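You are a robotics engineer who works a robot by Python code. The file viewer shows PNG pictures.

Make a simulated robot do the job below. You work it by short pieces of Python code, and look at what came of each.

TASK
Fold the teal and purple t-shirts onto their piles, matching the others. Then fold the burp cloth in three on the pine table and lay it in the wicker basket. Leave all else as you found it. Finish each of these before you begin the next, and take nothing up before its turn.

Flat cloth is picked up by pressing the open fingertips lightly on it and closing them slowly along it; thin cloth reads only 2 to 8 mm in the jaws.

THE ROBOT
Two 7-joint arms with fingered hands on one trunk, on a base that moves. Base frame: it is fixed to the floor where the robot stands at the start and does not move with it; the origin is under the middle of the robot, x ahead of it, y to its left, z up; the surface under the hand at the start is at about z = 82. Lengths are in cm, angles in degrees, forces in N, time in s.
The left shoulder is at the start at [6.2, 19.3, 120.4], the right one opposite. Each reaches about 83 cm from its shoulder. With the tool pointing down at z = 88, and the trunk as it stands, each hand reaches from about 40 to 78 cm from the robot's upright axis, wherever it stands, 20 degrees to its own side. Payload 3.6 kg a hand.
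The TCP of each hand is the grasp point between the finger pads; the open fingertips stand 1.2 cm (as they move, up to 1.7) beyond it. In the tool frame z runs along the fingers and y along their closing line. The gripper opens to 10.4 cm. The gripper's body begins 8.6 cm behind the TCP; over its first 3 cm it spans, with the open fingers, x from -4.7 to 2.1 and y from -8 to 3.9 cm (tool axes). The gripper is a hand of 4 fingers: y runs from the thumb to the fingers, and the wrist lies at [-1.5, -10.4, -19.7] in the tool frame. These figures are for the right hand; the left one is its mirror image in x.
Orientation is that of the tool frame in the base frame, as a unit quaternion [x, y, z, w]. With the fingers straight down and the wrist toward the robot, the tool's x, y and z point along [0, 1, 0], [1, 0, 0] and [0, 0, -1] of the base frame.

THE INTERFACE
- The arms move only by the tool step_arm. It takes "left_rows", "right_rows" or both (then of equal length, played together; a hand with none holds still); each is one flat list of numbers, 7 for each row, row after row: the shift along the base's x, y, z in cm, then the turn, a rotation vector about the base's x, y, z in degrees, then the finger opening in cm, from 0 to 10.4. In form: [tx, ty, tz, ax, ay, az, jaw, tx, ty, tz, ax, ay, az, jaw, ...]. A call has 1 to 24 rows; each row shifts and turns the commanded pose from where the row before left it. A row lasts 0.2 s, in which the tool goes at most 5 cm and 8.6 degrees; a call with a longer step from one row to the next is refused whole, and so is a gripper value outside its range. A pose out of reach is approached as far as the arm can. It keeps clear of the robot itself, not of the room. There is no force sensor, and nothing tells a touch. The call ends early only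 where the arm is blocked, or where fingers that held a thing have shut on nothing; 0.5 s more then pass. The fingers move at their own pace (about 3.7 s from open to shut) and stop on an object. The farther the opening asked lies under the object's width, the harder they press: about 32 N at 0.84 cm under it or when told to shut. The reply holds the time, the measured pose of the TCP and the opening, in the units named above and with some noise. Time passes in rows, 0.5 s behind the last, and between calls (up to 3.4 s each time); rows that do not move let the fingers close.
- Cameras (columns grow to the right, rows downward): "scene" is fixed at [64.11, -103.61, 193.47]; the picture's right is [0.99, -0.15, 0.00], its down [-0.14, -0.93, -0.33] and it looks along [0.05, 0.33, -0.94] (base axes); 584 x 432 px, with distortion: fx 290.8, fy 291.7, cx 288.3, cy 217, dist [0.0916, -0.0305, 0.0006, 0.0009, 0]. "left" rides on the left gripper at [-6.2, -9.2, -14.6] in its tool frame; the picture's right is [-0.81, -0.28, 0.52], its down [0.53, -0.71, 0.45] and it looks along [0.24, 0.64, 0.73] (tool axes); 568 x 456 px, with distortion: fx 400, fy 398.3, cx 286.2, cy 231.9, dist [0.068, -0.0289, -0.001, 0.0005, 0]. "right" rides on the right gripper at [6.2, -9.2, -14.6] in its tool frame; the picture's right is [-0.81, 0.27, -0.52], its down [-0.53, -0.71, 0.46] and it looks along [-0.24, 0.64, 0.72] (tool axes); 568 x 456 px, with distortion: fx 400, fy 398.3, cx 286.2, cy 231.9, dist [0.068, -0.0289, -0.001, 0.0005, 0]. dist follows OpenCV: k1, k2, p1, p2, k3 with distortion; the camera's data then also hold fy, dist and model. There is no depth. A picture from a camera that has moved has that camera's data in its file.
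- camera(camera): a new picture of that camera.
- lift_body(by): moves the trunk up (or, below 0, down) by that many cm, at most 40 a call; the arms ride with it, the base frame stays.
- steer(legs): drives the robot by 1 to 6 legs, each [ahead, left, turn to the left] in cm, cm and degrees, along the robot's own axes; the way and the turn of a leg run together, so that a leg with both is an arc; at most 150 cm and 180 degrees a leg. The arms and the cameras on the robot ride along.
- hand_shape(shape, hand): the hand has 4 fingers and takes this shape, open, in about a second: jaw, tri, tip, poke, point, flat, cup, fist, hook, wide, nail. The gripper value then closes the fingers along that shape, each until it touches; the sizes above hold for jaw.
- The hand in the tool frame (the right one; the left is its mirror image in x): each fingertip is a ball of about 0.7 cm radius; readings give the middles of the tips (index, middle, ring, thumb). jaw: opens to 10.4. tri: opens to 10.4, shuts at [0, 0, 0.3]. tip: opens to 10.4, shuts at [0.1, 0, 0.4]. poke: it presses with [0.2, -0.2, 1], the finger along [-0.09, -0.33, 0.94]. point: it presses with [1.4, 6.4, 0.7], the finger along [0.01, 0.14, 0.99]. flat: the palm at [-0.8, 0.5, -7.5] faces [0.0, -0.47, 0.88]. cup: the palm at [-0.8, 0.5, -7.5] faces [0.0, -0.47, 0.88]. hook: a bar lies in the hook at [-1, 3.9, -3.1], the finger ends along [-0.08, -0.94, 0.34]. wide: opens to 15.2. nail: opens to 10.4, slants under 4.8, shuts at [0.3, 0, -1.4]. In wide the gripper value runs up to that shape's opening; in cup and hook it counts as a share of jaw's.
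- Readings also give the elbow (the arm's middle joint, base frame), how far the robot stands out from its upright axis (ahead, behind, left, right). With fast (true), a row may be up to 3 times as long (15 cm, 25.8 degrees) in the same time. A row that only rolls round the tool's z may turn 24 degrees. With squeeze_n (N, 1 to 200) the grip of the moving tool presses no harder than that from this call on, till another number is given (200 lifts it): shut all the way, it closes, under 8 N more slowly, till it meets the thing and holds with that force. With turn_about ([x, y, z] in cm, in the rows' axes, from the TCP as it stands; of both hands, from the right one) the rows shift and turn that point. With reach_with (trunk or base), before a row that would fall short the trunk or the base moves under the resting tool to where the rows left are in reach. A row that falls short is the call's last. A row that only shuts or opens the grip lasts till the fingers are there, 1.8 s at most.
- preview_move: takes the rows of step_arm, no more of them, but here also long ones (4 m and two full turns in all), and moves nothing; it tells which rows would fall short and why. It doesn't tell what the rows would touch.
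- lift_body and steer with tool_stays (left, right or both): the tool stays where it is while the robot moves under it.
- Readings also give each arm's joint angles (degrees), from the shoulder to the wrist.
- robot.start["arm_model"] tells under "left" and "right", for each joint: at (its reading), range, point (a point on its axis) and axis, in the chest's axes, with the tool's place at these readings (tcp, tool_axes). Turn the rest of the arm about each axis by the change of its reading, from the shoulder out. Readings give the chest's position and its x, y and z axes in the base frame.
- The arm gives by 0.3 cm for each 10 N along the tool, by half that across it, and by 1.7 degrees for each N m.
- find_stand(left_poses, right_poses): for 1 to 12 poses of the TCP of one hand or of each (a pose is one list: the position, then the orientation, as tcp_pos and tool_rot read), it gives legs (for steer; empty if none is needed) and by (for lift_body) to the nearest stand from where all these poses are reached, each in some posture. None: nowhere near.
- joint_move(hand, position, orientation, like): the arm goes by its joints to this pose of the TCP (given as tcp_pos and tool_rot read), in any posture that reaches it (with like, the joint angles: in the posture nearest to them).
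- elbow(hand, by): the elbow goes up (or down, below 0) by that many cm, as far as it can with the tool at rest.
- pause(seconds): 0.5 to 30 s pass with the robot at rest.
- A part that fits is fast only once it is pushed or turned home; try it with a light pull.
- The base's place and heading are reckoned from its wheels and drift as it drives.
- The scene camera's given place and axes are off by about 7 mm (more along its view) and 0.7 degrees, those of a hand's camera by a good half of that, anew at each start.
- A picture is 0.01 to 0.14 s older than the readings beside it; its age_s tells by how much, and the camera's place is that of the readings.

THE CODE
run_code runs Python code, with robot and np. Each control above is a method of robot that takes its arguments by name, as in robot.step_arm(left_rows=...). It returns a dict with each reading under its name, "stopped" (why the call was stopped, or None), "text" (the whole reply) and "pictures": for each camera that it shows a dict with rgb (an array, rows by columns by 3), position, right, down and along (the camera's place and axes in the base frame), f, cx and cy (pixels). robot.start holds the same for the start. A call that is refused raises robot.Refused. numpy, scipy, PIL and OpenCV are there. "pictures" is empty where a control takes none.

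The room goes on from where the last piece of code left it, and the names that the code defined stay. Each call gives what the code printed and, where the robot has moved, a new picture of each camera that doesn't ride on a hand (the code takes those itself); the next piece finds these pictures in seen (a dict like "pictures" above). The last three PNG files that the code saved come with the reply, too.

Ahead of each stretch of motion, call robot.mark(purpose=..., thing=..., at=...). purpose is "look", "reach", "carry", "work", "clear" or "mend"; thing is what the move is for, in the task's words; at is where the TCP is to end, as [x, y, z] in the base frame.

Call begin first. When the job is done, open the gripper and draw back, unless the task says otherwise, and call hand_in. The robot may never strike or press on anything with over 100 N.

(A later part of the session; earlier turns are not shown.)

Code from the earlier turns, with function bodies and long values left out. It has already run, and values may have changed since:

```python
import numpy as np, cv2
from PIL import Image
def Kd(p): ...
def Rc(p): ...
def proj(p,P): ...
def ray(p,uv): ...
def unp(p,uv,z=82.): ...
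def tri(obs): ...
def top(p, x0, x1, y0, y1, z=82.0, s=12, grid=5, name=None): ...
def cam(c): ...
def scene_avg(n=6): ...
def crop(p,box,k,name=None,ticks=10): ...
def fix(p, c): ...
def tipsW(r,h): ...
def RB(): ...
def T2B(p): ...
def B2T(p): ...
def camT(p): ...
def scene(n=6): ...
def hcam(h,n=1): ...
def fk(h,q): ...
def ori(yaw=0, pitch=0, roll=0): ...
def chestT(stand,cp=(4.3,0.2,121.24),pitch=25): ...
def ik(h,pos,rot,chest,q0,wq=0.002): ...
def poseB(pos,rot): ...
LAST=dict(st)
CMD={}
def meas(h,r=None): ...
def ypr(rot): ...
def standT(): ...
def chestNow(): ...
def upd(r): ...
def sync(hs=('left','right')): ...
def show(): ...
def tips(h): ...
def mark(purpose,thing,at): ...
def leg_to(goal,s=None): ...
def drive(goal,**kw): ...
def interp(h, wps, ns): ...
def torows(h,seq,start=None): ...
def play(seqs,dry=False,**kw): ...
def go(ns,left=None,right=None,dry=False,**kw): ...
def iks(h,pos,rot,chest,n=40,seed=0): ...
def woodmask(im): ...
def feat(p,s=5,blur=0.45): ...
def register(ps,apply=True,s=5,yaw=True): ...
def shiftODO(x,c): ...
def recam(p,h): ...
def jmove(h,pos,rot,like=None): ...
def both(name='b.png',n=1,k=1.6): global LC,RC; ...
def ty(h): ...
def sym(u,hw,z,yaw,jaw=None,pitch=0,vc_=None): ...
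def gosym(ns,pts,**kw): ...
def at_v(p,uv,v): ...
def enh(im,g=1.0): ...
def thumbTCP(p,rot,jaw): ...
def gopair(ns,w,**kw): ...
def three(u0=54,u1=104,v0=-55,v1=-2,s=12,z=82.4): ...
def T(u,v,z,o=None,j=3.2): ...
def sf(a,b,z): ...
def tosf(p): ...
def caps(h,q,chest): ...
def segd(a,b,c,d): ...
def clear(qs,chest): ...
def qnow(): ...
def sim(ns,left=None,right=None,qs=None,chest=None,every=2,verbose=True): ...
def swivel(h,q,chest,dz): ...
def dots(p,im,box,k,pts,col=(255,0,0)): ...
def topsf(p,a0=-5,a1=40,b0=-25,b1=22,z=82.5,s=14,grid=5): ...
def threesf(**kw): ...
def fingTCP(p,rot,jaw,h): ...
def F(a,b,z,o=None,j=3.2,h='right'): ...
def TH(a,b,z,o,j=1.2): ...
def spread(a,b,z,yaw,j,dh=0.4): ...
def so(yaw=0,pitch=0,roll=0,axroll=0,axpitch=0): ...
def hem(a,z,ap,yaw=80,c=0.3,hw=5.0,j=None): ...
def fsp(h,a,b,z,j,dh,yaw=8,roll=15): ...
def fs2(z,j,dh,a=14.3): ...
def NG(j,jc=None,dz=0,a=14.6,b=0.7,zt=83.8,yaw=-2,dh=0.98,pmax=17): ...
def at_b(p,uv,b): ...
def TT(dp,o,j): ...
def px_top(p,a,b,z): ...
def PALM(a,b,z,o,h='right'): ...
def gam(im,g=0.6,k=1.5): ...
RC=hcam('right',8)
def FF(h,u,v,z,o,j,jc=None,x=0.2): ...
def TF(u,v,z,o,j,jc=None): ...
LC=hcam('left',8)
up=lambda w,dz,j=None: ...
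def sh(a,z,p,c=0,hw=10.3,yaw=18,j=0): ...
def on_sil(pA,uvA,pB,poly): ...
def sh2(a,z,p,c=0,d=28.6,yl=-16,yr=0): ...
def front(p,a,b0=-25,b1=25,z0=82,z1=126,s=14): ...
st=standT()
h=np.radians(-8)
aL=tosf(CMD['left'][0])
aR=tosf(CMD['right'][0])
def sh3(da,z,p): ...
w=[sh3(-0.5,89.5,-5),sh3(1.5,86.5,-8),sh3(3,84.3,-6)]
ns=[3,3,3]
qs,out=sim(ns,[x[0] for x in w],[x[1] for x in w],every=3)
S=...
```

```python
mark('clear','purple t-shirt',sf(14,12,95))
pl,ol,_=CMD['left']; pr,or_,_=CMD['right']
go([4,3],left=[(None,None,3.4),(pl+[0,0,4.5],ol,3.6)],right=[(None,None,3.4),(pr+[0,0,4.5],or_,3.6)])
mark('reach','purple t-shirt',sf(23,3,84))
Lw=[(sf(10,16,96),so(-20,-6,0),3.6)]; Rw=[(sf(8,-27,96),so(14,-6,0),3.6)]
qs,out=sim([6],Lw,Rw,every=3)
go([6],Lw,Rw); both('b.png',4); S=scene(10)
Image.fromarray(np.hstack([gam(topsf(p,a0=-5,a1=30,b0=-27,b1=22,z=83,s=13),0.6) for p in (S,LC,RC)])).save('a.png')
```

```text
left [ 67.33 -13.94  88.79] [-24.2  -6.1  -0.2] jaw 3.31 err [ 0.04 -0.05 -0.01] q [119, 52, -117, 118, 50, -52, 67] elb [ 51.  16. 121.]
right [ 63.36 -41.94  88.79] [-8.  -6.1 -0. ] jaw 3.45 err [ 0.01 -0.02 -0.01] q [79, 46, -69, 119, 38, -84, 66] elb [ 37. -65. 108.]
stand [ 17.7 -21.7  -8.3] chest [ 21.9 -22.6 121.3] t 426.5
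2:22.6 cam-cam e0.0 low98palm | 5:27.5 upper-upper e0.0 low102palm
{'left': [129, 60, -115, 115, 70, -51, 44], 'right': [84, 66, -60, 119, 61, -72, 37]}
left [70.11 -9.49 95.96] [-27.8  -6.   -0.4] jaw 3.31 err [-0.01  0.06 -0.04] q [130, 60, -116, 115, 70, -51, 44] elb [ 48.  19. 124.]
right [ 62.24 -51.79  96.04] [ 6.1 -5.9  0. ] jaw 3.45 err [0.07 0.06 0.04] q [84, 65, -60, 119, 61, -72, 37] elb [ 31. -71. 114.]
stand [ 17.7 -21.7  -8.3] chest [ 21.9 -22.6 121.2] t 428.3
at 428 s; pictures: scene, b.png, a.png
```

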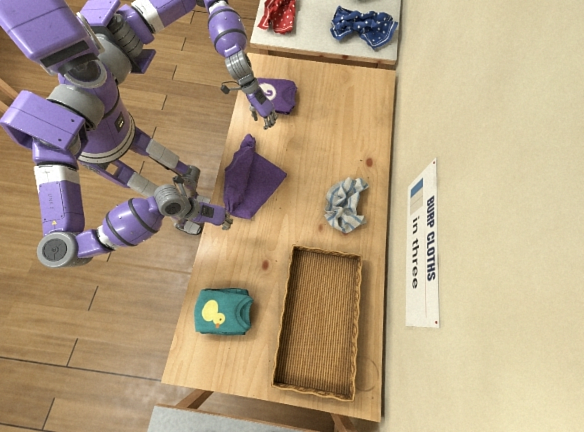

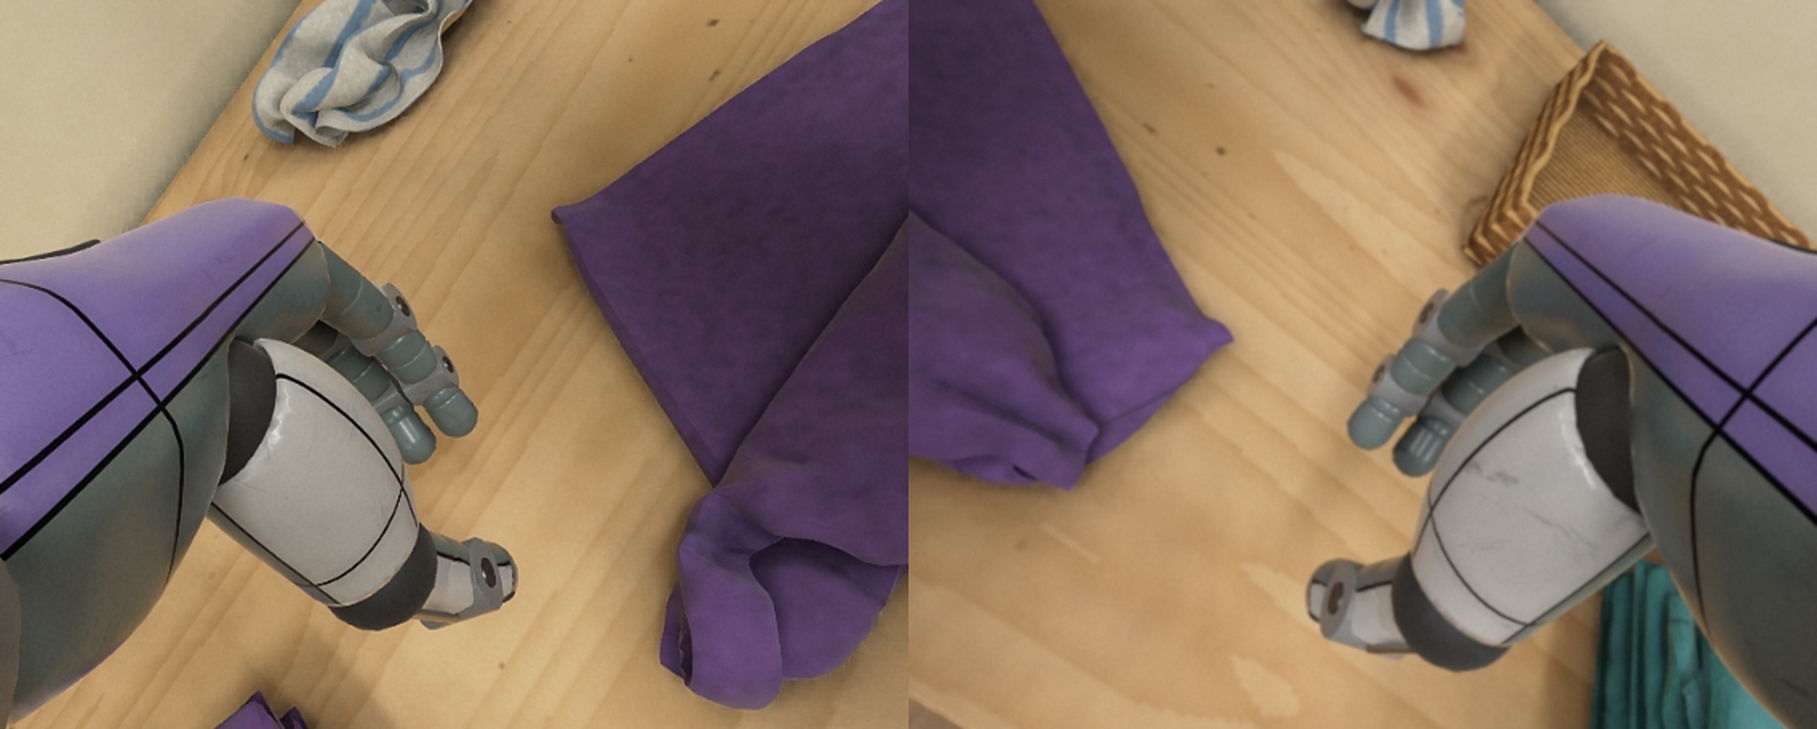

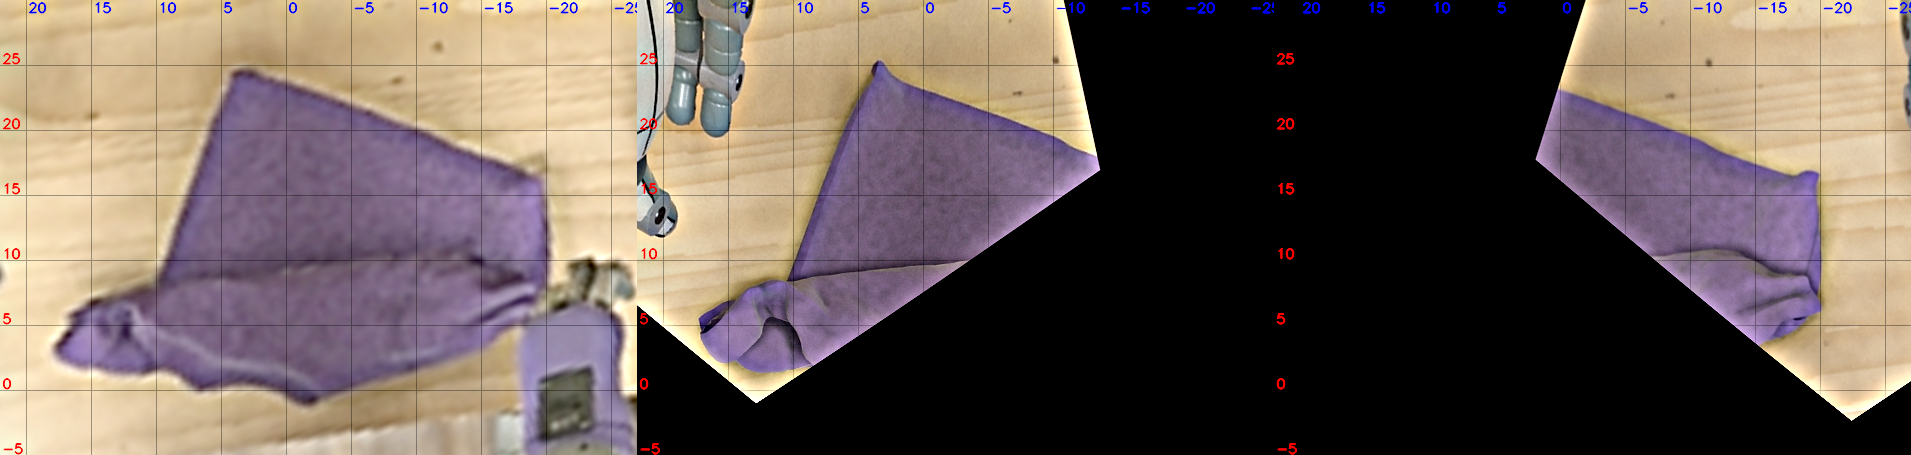

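```python
st=standT()
drive((st[0]+10.5*np.cos(h),st[1]+10.5*np.sin(h),-8.2))
both('c.png',2); x=register([LC,RC],apply=True); sync()
pl=(sf(22.4,2.2,83.05),so(-62,0,0),3.4); pr=(sf(15.1,-18.0,83.05),so(35,0,0),3.6)
Lw=[up(pl,4),up(pl,1.3)]; Rw=[up(pr,4),up(pr,1.3)]
ns=[8,2]
qs,out=sim(ns,Lw,Rw,every=3)
go(ns,Lw,Rw); both('b.png',4); S=scene(6)
Image.fromarray(np.hstack([gam(topsf(p,a0=5,a1=30,b0=-27,b1=12,z=82.6,s=16,grid=2),0.6) for p in (S,LC,RC)])).save('a.png')
```

```text
left [ 80.42 -10.81  95.92] [-27.7  -6.1  -0.3] jaw 3.31 err [0. 0. 0.] q [130, 59, -116, 115, 70, -51, 44] elb [ 58.  18. 124.]
right [ 72.6  -53.03  95.98] [ 6.1 -5.9  0. ] jaw 3.45 err [0. 0. 0.] q [84, 65, -60, 119, 61, -72, 37] elb [ 41. -72. 114.]
stand [ 28.  -23.3  -8. ] chest [ 32.2 -24.  121.2] t 429.8
reg [ 0.15 -0.16  0.33] ncc 0.67 n 18264 c [ 90. -32.]
0:27.5 upper-upper e0.0 low101palm | 3:20.1 fing-fing e0.0 low97palm | 6:14.1 fing-fing e0.0 low94palm | 9:13.5 fing-fing e0.0 low90palm
{'left': [109, 38, -112, 93, 90, -28, -9], 'right': [70, 59, -69, 120, 43, -52, 31]}
left [ 80.41 -24.95  84.41] [-70.   -0.2  -0.2] jaw 3.22 err [-0.08 -0.01  0.06] q [111, 37, -115, 93, 92, -26, -9] elb [ 65.   7. 118.]
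right [ 70.38 -43.96  84.42] [26.8  0.1 -0.2] jaw 3.45 err [-0.07 -0.03  0.07] q [69, 58, -68, 121, 43, -52, 31] elb [ 42. -71. 108.]
stand [ 28.1 -23.9  -7.7] chest [ 32.3 -24.5 121.3] t 432.2
at 432 s; pictures: scene, c.png, b.png, a.png
```

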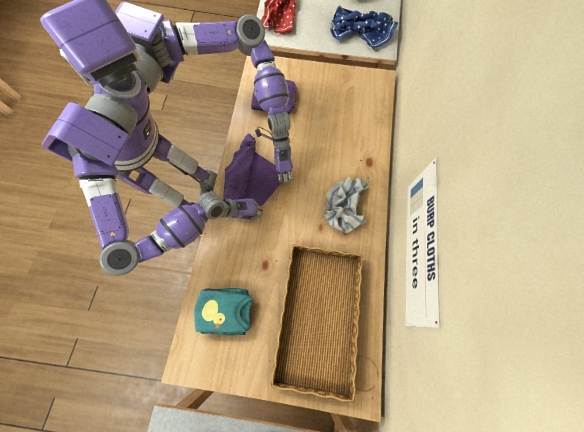

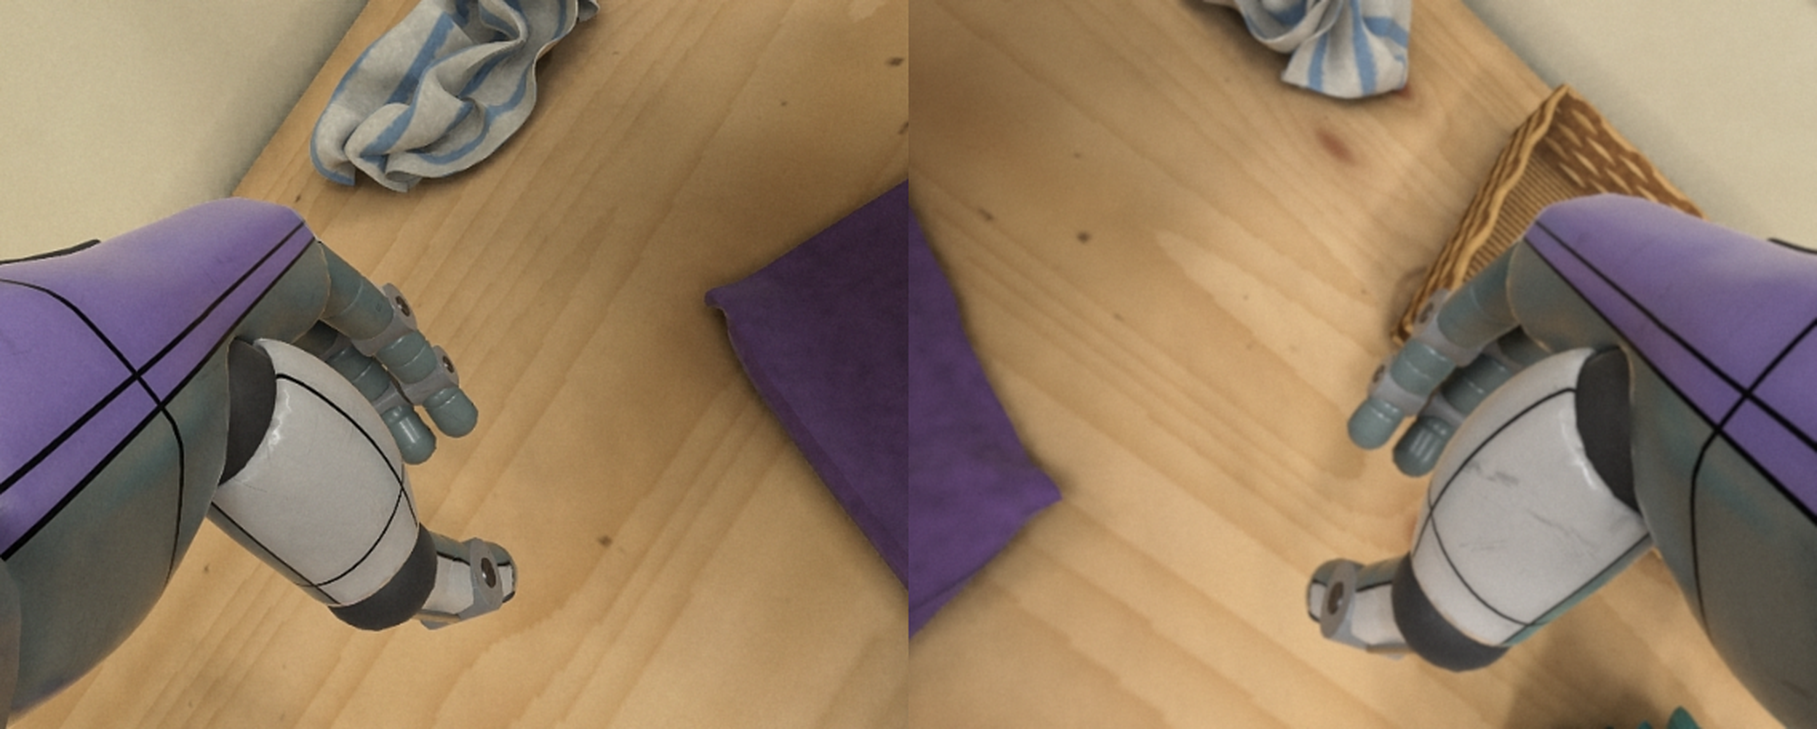

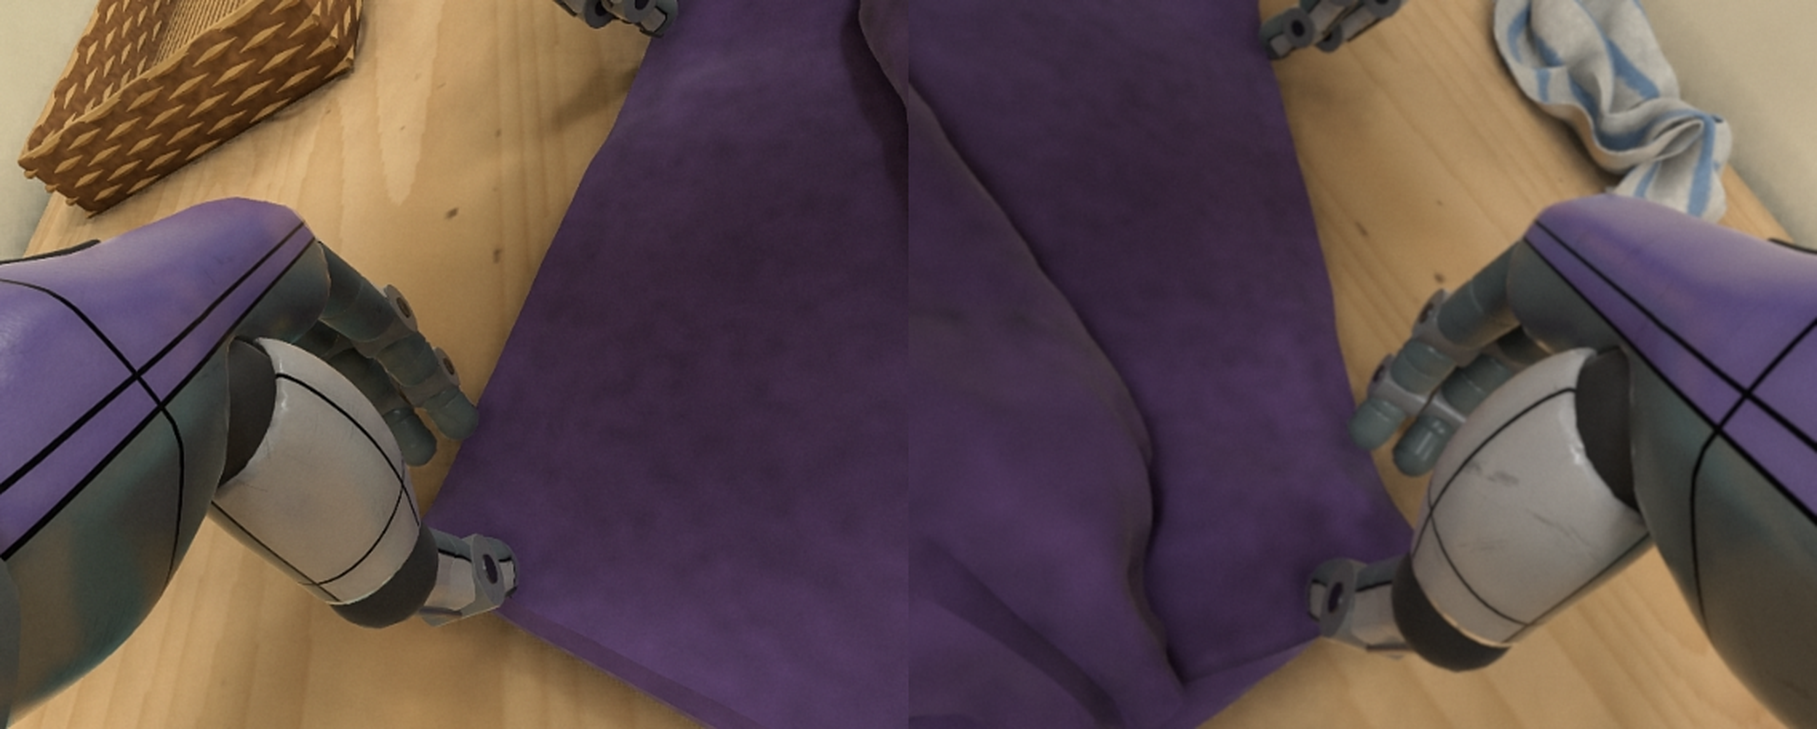

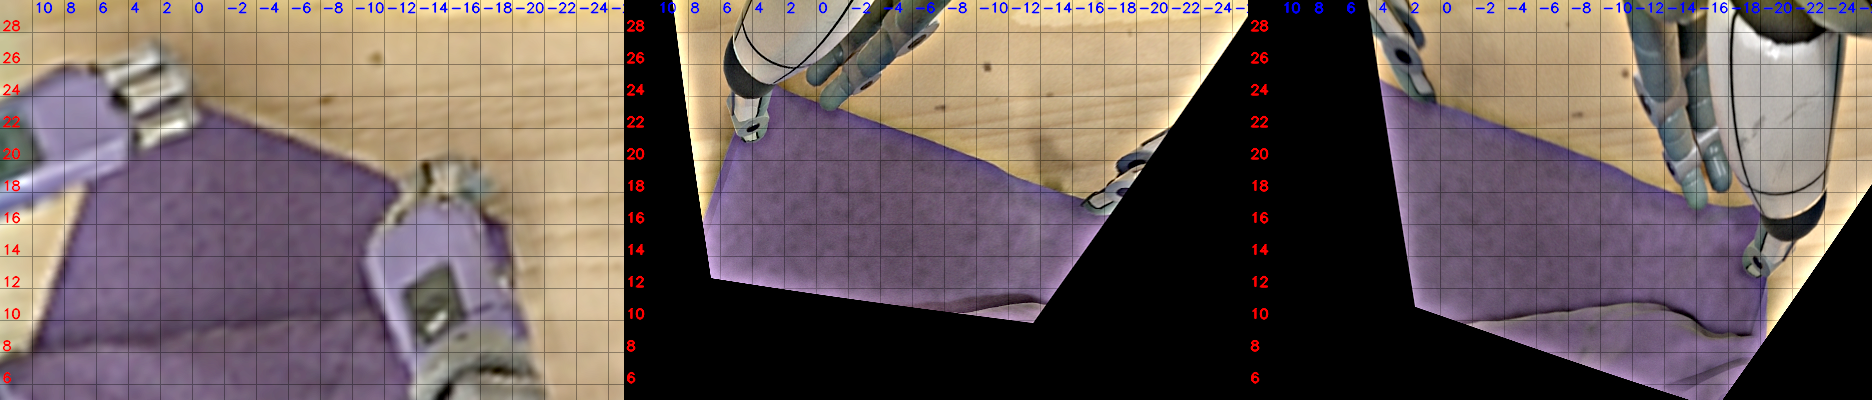

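```python
pl=(sf(21.8,2.0,83.05),so(-62,0,0),3.4); pr=(sf(14.6,-17.6,83.05),so(35,0,0),3.6)
go([3],[pl],[pr])
go([9,3],left=[(pl[0]+[0,0,.05],None,0),(None,)],right=[(pr[0]+[0,0,.05],None,0),(None,)],squeeze_n=20)
print(LAST['left_fingertips'],LAST['right_fingertips'])
mark('work','purple t-shirt',sf(36,14,84))
go([5],left=[(sf(24.5,4.2,87),so(-57,0,0),0)],right=[(sf(19,-16,87),so(38,0,0),0)])
both('b.png',2); print(LAST['left_fingertips'],LAST['right_fingertips'])
```

```text
left [ 79.86 -25.1   83.34] [-69.9  -0.   -0.1] jaw 3.22 err [-0.   -0.05  0.29] q [110, 37, -116, 93, 89, -25, -7] elb [ 65.   7. 117.]
right [ 70.04 -43.49  83.36] [26.8  0.4 -0.3] jaw 3.48 err [ 0.03 -0.03  0.31] q [67, 58, -68, 120, 40, -52, 32] elb [ 42. -70. 107.]
stand [ 28.1 -23.9  -7.7] chest [ 32.2 -24.5 121.3] t 433.3
left [ 79.77 -25.07  83.31] [-69.9  -0.1  -0.2] jaw 0.61 err [-0.1  -0.01  0.21] q [110, 37, -116, 93, 89, -25, -7] elb [ 65.   7. 117.]
right [ 69.96 -43.4   83.35] [26.8  0.4 -0.1] jaw 0.57 err [-0.05  0.06  0.25] q [67, 58, -68, 120, 40, -52, 32] elb [ 42. -70. 107.]
stand [ 28.1 -23.9  -7.7] chest [ 32.2 -24.4 121.3] t 436.4
[[-0.74, 1.14, 0.48], [1.1, 0.97, 0.22], [2.78, 0.47, 0.05], [-0.22, -0.36, 0.0]] [[0.6, 1.03, 0.33], [-1.13, 1.04, 0.41], [-2.67, 0.46, 0.09], [0.16, -0.54, 0.03]]
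left [ 82.86 -23.3   87.12] [-65.3  -0.    0. ] jaw 0.21 err [ 0.02 -0.05  0.12] q [114, 39, -114, 92, 94, -28, -8] elb [ 65.   8. 119.]
right [ 74.59 -42.5   87.13] [29.9  0.   0.2] jaw 0.57 err [-0.   -0.01  0.13] q [77, 53, -69, 114, 52, -55, 24] elb [ 45. -69. 108.]
stand [ 28.1 -23.9  -7.7] chest [ 32.3 -24.5 121.3] t 437.9
[[-0.71, 1.1, 0.46], [1.03, 0.57, 0.38], [2.79, 0.43, -0.05], [-0.26, -0.23, 0.13]] [[0.6, 1.03, 0.33], [-1.13, 1.04, 0.41], [-2.67, 0.46, 0.09], [0.16, -0.54, 0.03]]
at 438 s; pictures: scene, b.png
```

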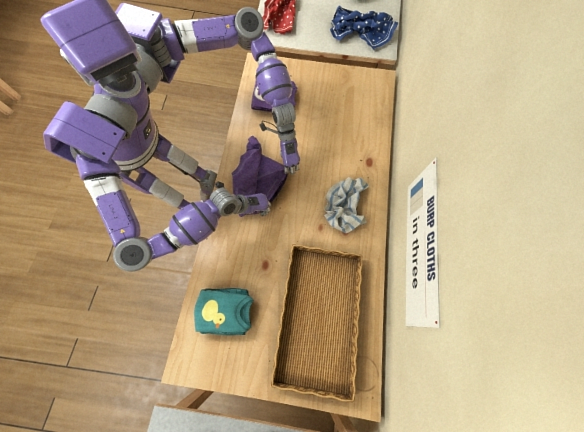

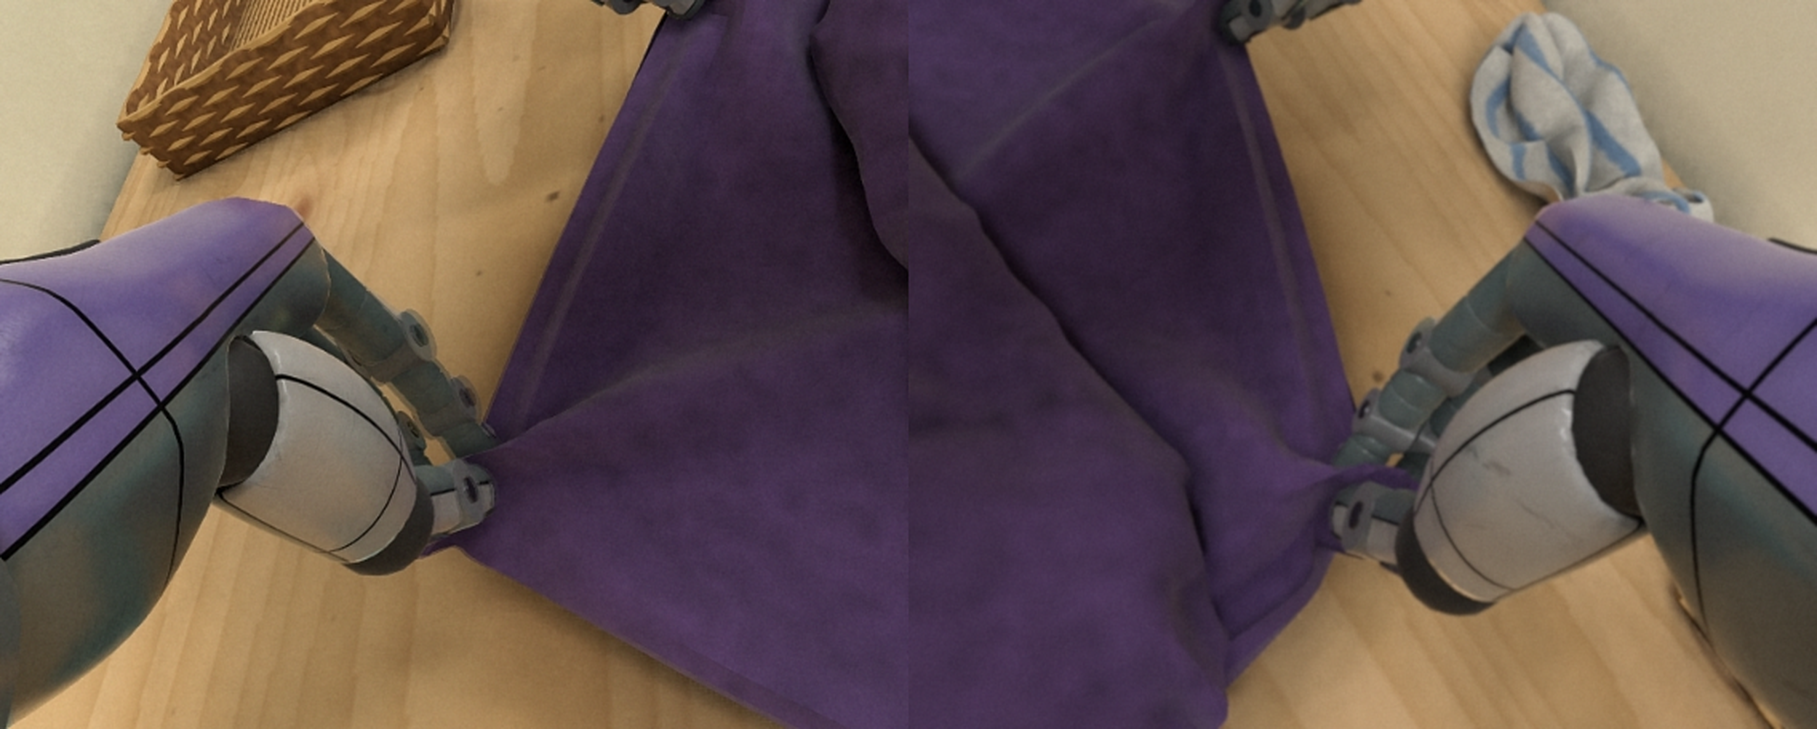

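```python
def hm(a,z,ang,c,d=19.4,p=0,j=0):
    t=np.radians(ang); e=np.array([-np.sin(t),np.cos(t)])*d/2
    return (sf(a+e[0],c+e[1],z),so(-42+ang,0,0,0,p),j),(sf(a-e[0],c-e[1],z),so(50+ang,0,0,0,p),j)
w=[hm(22.5,91,-12,-4.5,d=19.6),hm(23,102,-3,0)]
ns=[4,7]
qs,out=sim(ns,[x[0] for x in w],[x[1] for x in w],every=3)
if max(o_[4] for o_ in out)<0.3 and min(o_[1] for o_ in out)>1:
    gopair(ns,w); both('b.png',2); S=scene(6); Image.fromarray(gam(crop(S,(205,110,315,240),8),0.55,1.3)).save('a.png'); print(LAST['left_fingertips'])
```

```text
1:12.3 fing-fing e0.0 low94palm | 4:11.5 fing-fing e0.0 low98palm | 7:11.3 fing-fing e0.0 low102palm | 10:11.6 fing-fing e0.0 low108palm
{'left': [134, 52, -112, 106, 94, -43, 8], 'right': [96, 40, -63, 107, 71, -72, 15]}
left [ 82.52 -17.73 102.11] [-52.9  -0.1   0.1] jaw 0.17 err [-0.1  -0.05  0.11] q [134, 52, -112, 106, 94, -43, 8] elb [ 60.  14. 126.]
right [ 78.83 -36.74 102.07] [39.   0.   0.2] jaw 0.57 err [-0.09 -0.02  0.07] q [97, 41, -64, 107, 71, -72, 16] elb [ 53. -65. 114.]
stand [ 28.1 -23.9  -7.7] chest [ 32.3 -24.5 121.3] t 441.2
[[-0.92, 1.0, 0.5], [1.07, 0.64, 0.26], [2.81, 0.38, -0.02], [-0.46, -0.28, 0.1]]
at 442 s; pictures: scene, b.png, a.png
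```

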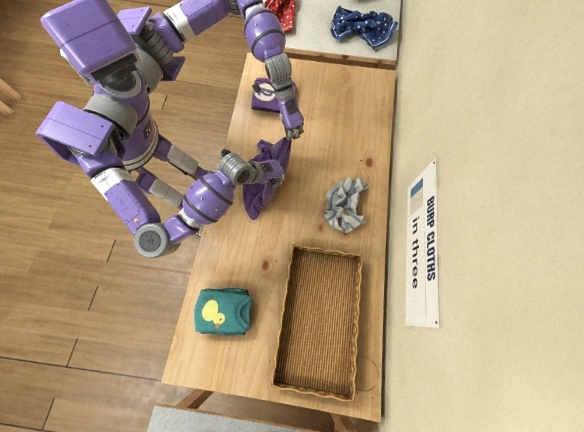

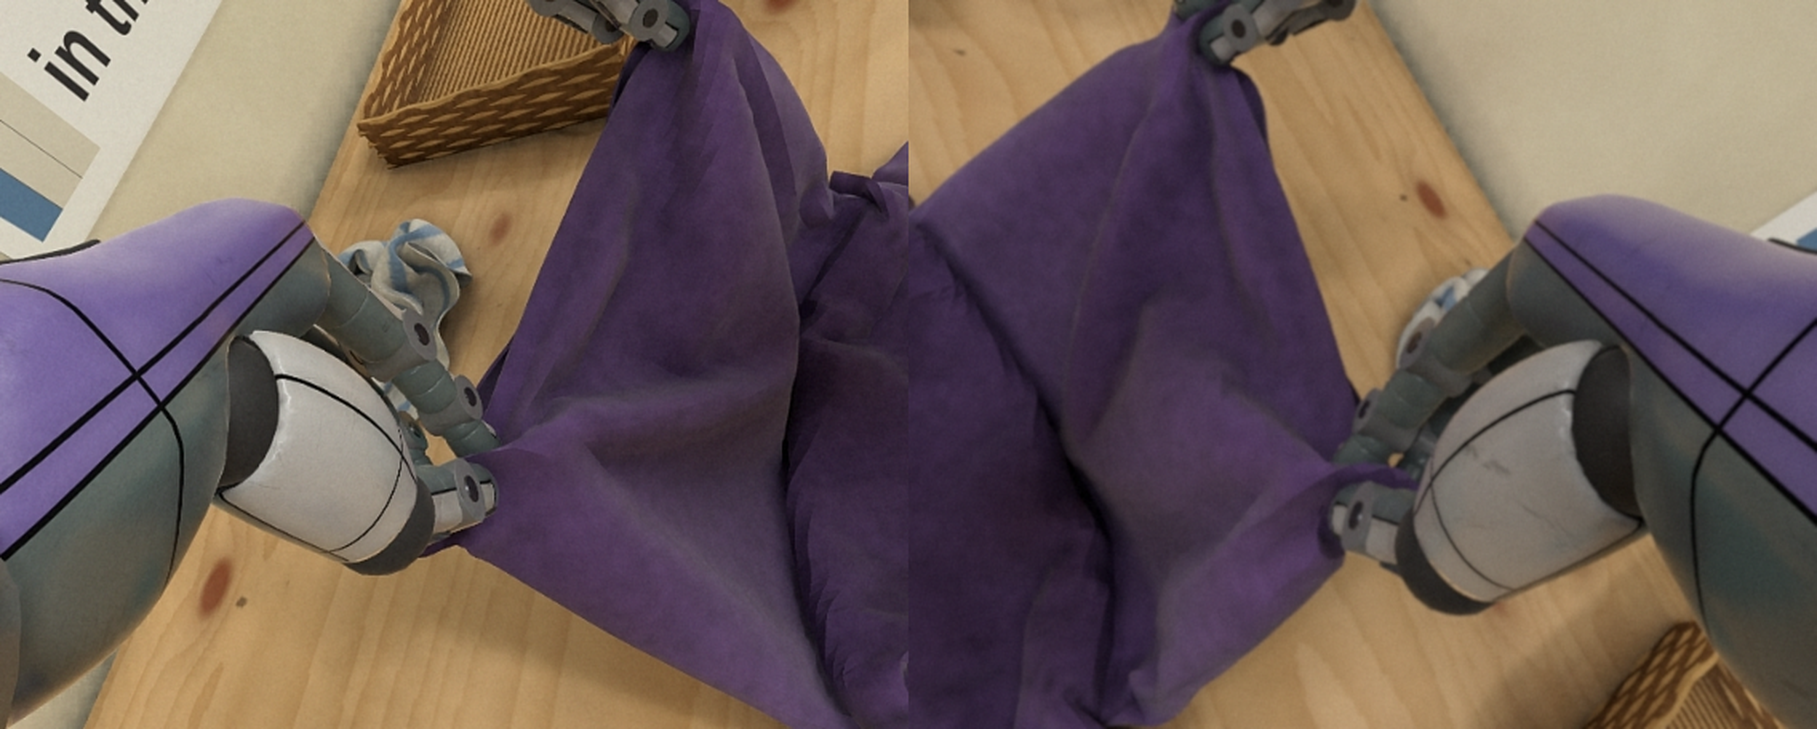

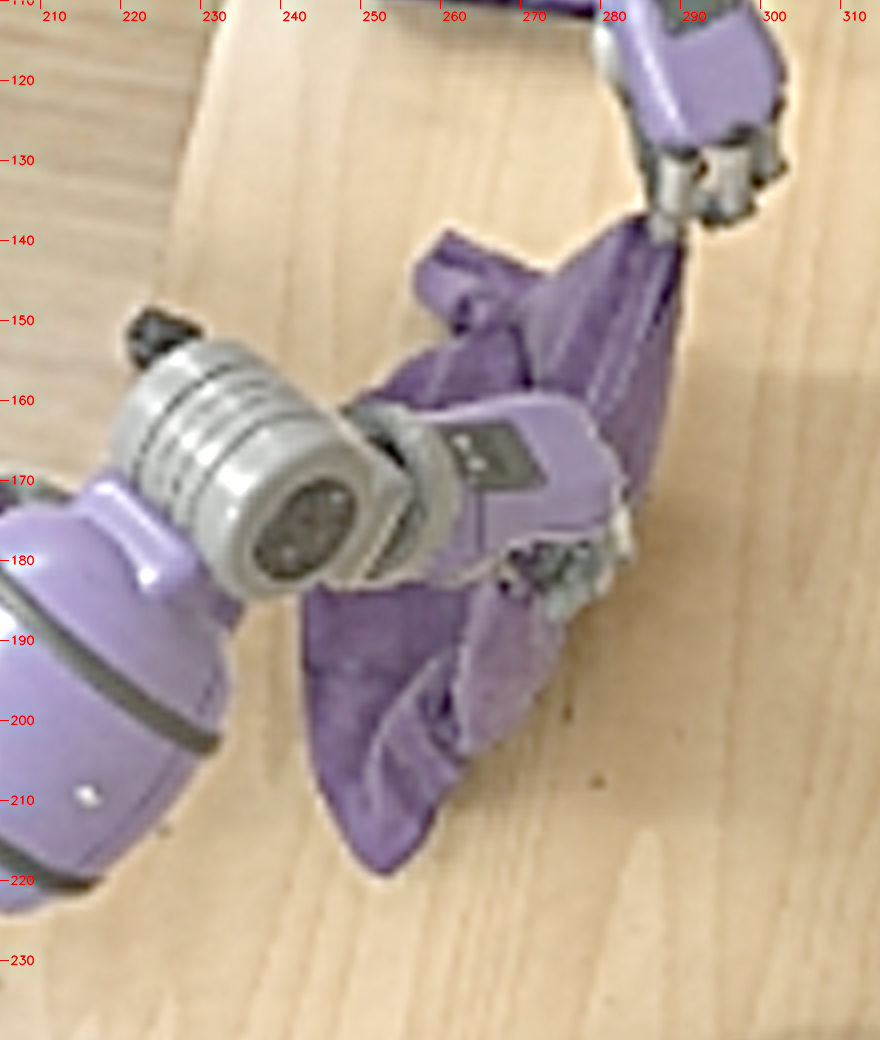

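```python
import linecache
both('b.png',4); S=scene(6)
Image.fromarray(gam(crop(S,(205,110,315,240),8),0.55,1.3)).save('a.png')
Image.fromarray(S['rgb']).resize((1168,864),Image.LANCZOS).save('c.png')
show(); print(LAST['left_fingertips'],LAST['right_fingertips'])
```

```text
left [ 82.52 -17.73 102.11] [-52.9  -0.1   0.1] jaw 0.17 err [-0.1  -0.05  0.11] q [134, 52, -112, 106, 94, -43, 8] elb [ 60.  14. 126.]
right [ 78.83 -36.74 102.07] [39.   0.   0.2] jaw 0.57 err [-0.09 -0.02  0.07] q [97, 41, -64, 107, 71, -72, 16] elb [ 53. -65. 114.]
stand [ 28.1 -23.9  -7.7] chest [ 32.3 -24.5 121.3] t 441.2
[[-0.92, 1.0, 0.5], [1.07, 0.64, 0.26], [2.81, 0.38, -0.02], [-0.46, -0.28, 0.1]] [[0.6, 1.03, 0.33], [-1.13, 1.0, 0.3], [-2.67, 0.46, 0.09], [0.16, -0.54, 0.03]]
at 442 s; pictures: b.png, a.png, c.png
```

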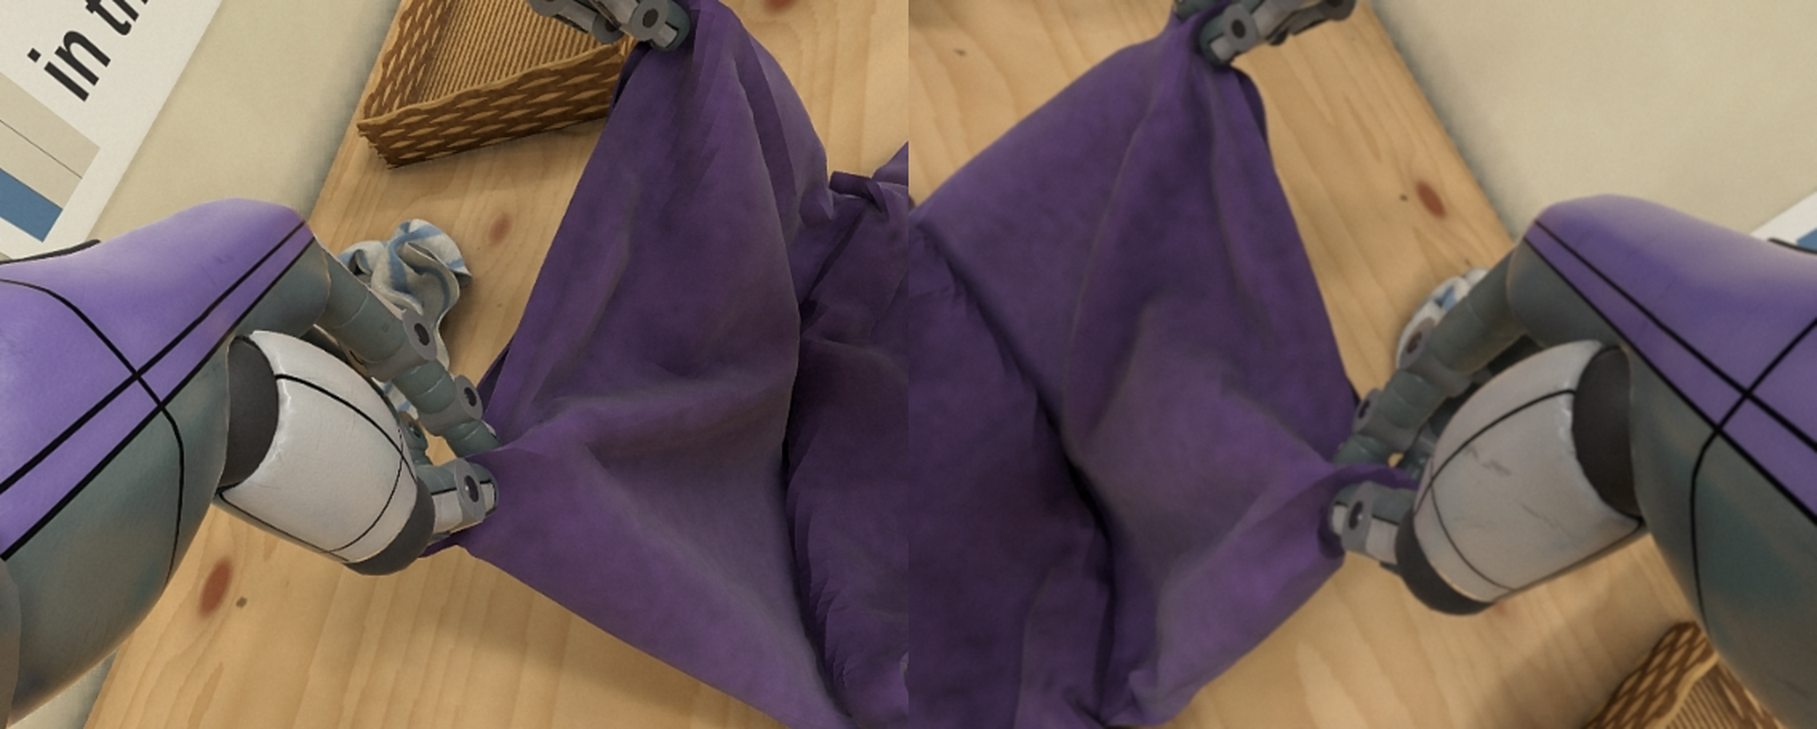

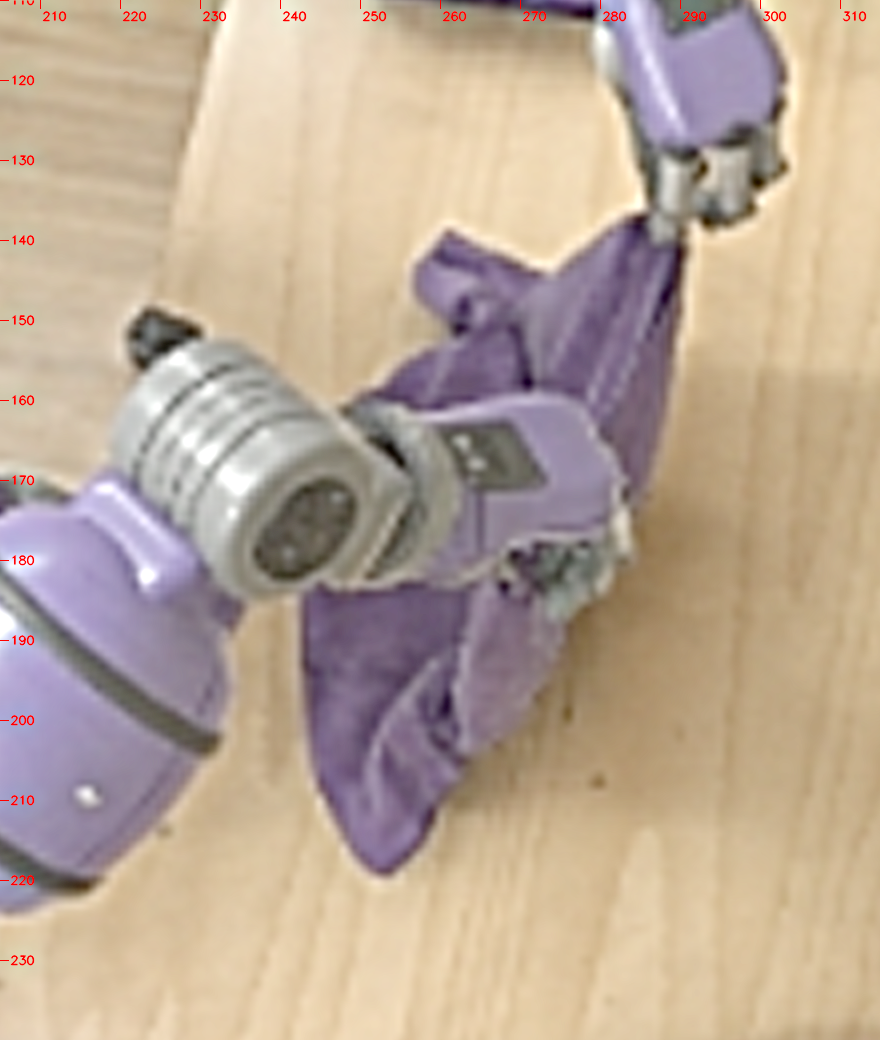

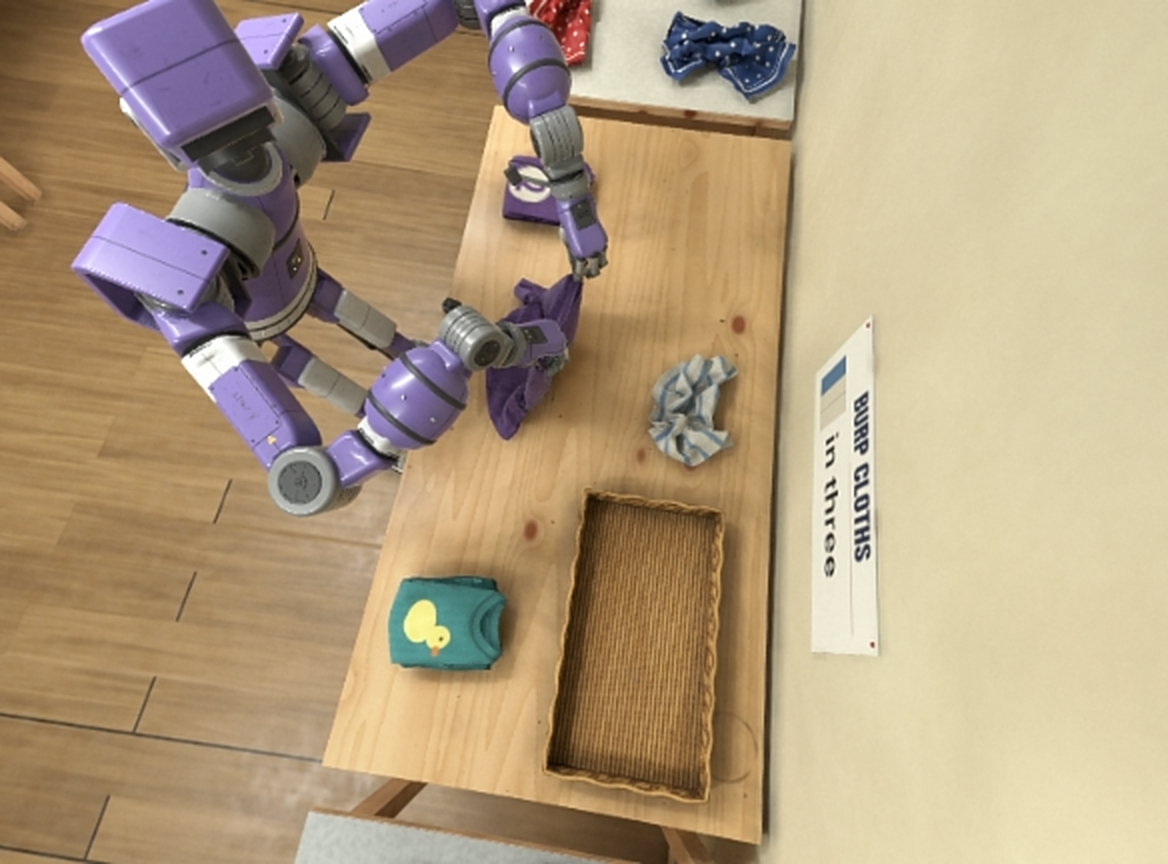

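```python
w=[hm(19,110,-2,0.5,d=19.0),hm(13,117,0,1,d=19.0)]
ns=[5,5]
qs,out=sim(ns,[x[0] for x in w],[x[1] for x in w],every=3)
if max(o_[4] for o_ in out)<0.3 and min(o_[1] for o_ in out)>1:
    mark('work','purple t-shirt',w[-1][0][0])
    gopair(ns,w); both('b.png',3); S=scene(6); Image.fromarray(gam(crop(S,(195,90,305,230),8),0.55,1.3)).save('a.png'); print(LAST['left_fingertips'],LAST['right_fingertips'])
```

```text
0:11.5 fing-fing e0.0 low109upper | 3:11.3 fing-fing e0.0 low111upper | 6:11.1 fing-fing e0.0 low114upper | 9:11.2 fing-fing e0.0 low115upper
{'left': [155, 62, -104, 122, 106, -64, 19], 'right': [114, 40, -55, 119, 88, -88, 29]}
left [ 72.22 -15.39 117.09] [-50.1  -0.3   0.1] jaw 0.17 err [-0.11  0.02  0.09] q [151, 62, -98, 122, 105, -67, 20] elb [ 54.  19. 130.]
right [ 69.57 -34.22 117.03] [41.9  0.2 -0.1] jaw 0.57 err [-0.12  0.01  0.03] q [113, 40, -53, 120, 88, -89, 29] elb [ 54. -65. 121.]
stand [ 28.1 -23.9  -7.7] chest [ 32.3 -24.5 121.2] t 444.1
[[-0.92, 1.0, 0.5], [1.07, 0.64, 0.26], [2.81, 0.38, -0.02], [-0.34, -0.28, 0.05]] [[0.6, 1.03, 0.33], [-1.13, 1.0, 0.3], [-2.67, 0.46, 0.09], [0.16, -0.54, 0.03]]
at 446 s; pictures: scene, b.png, a.png
```

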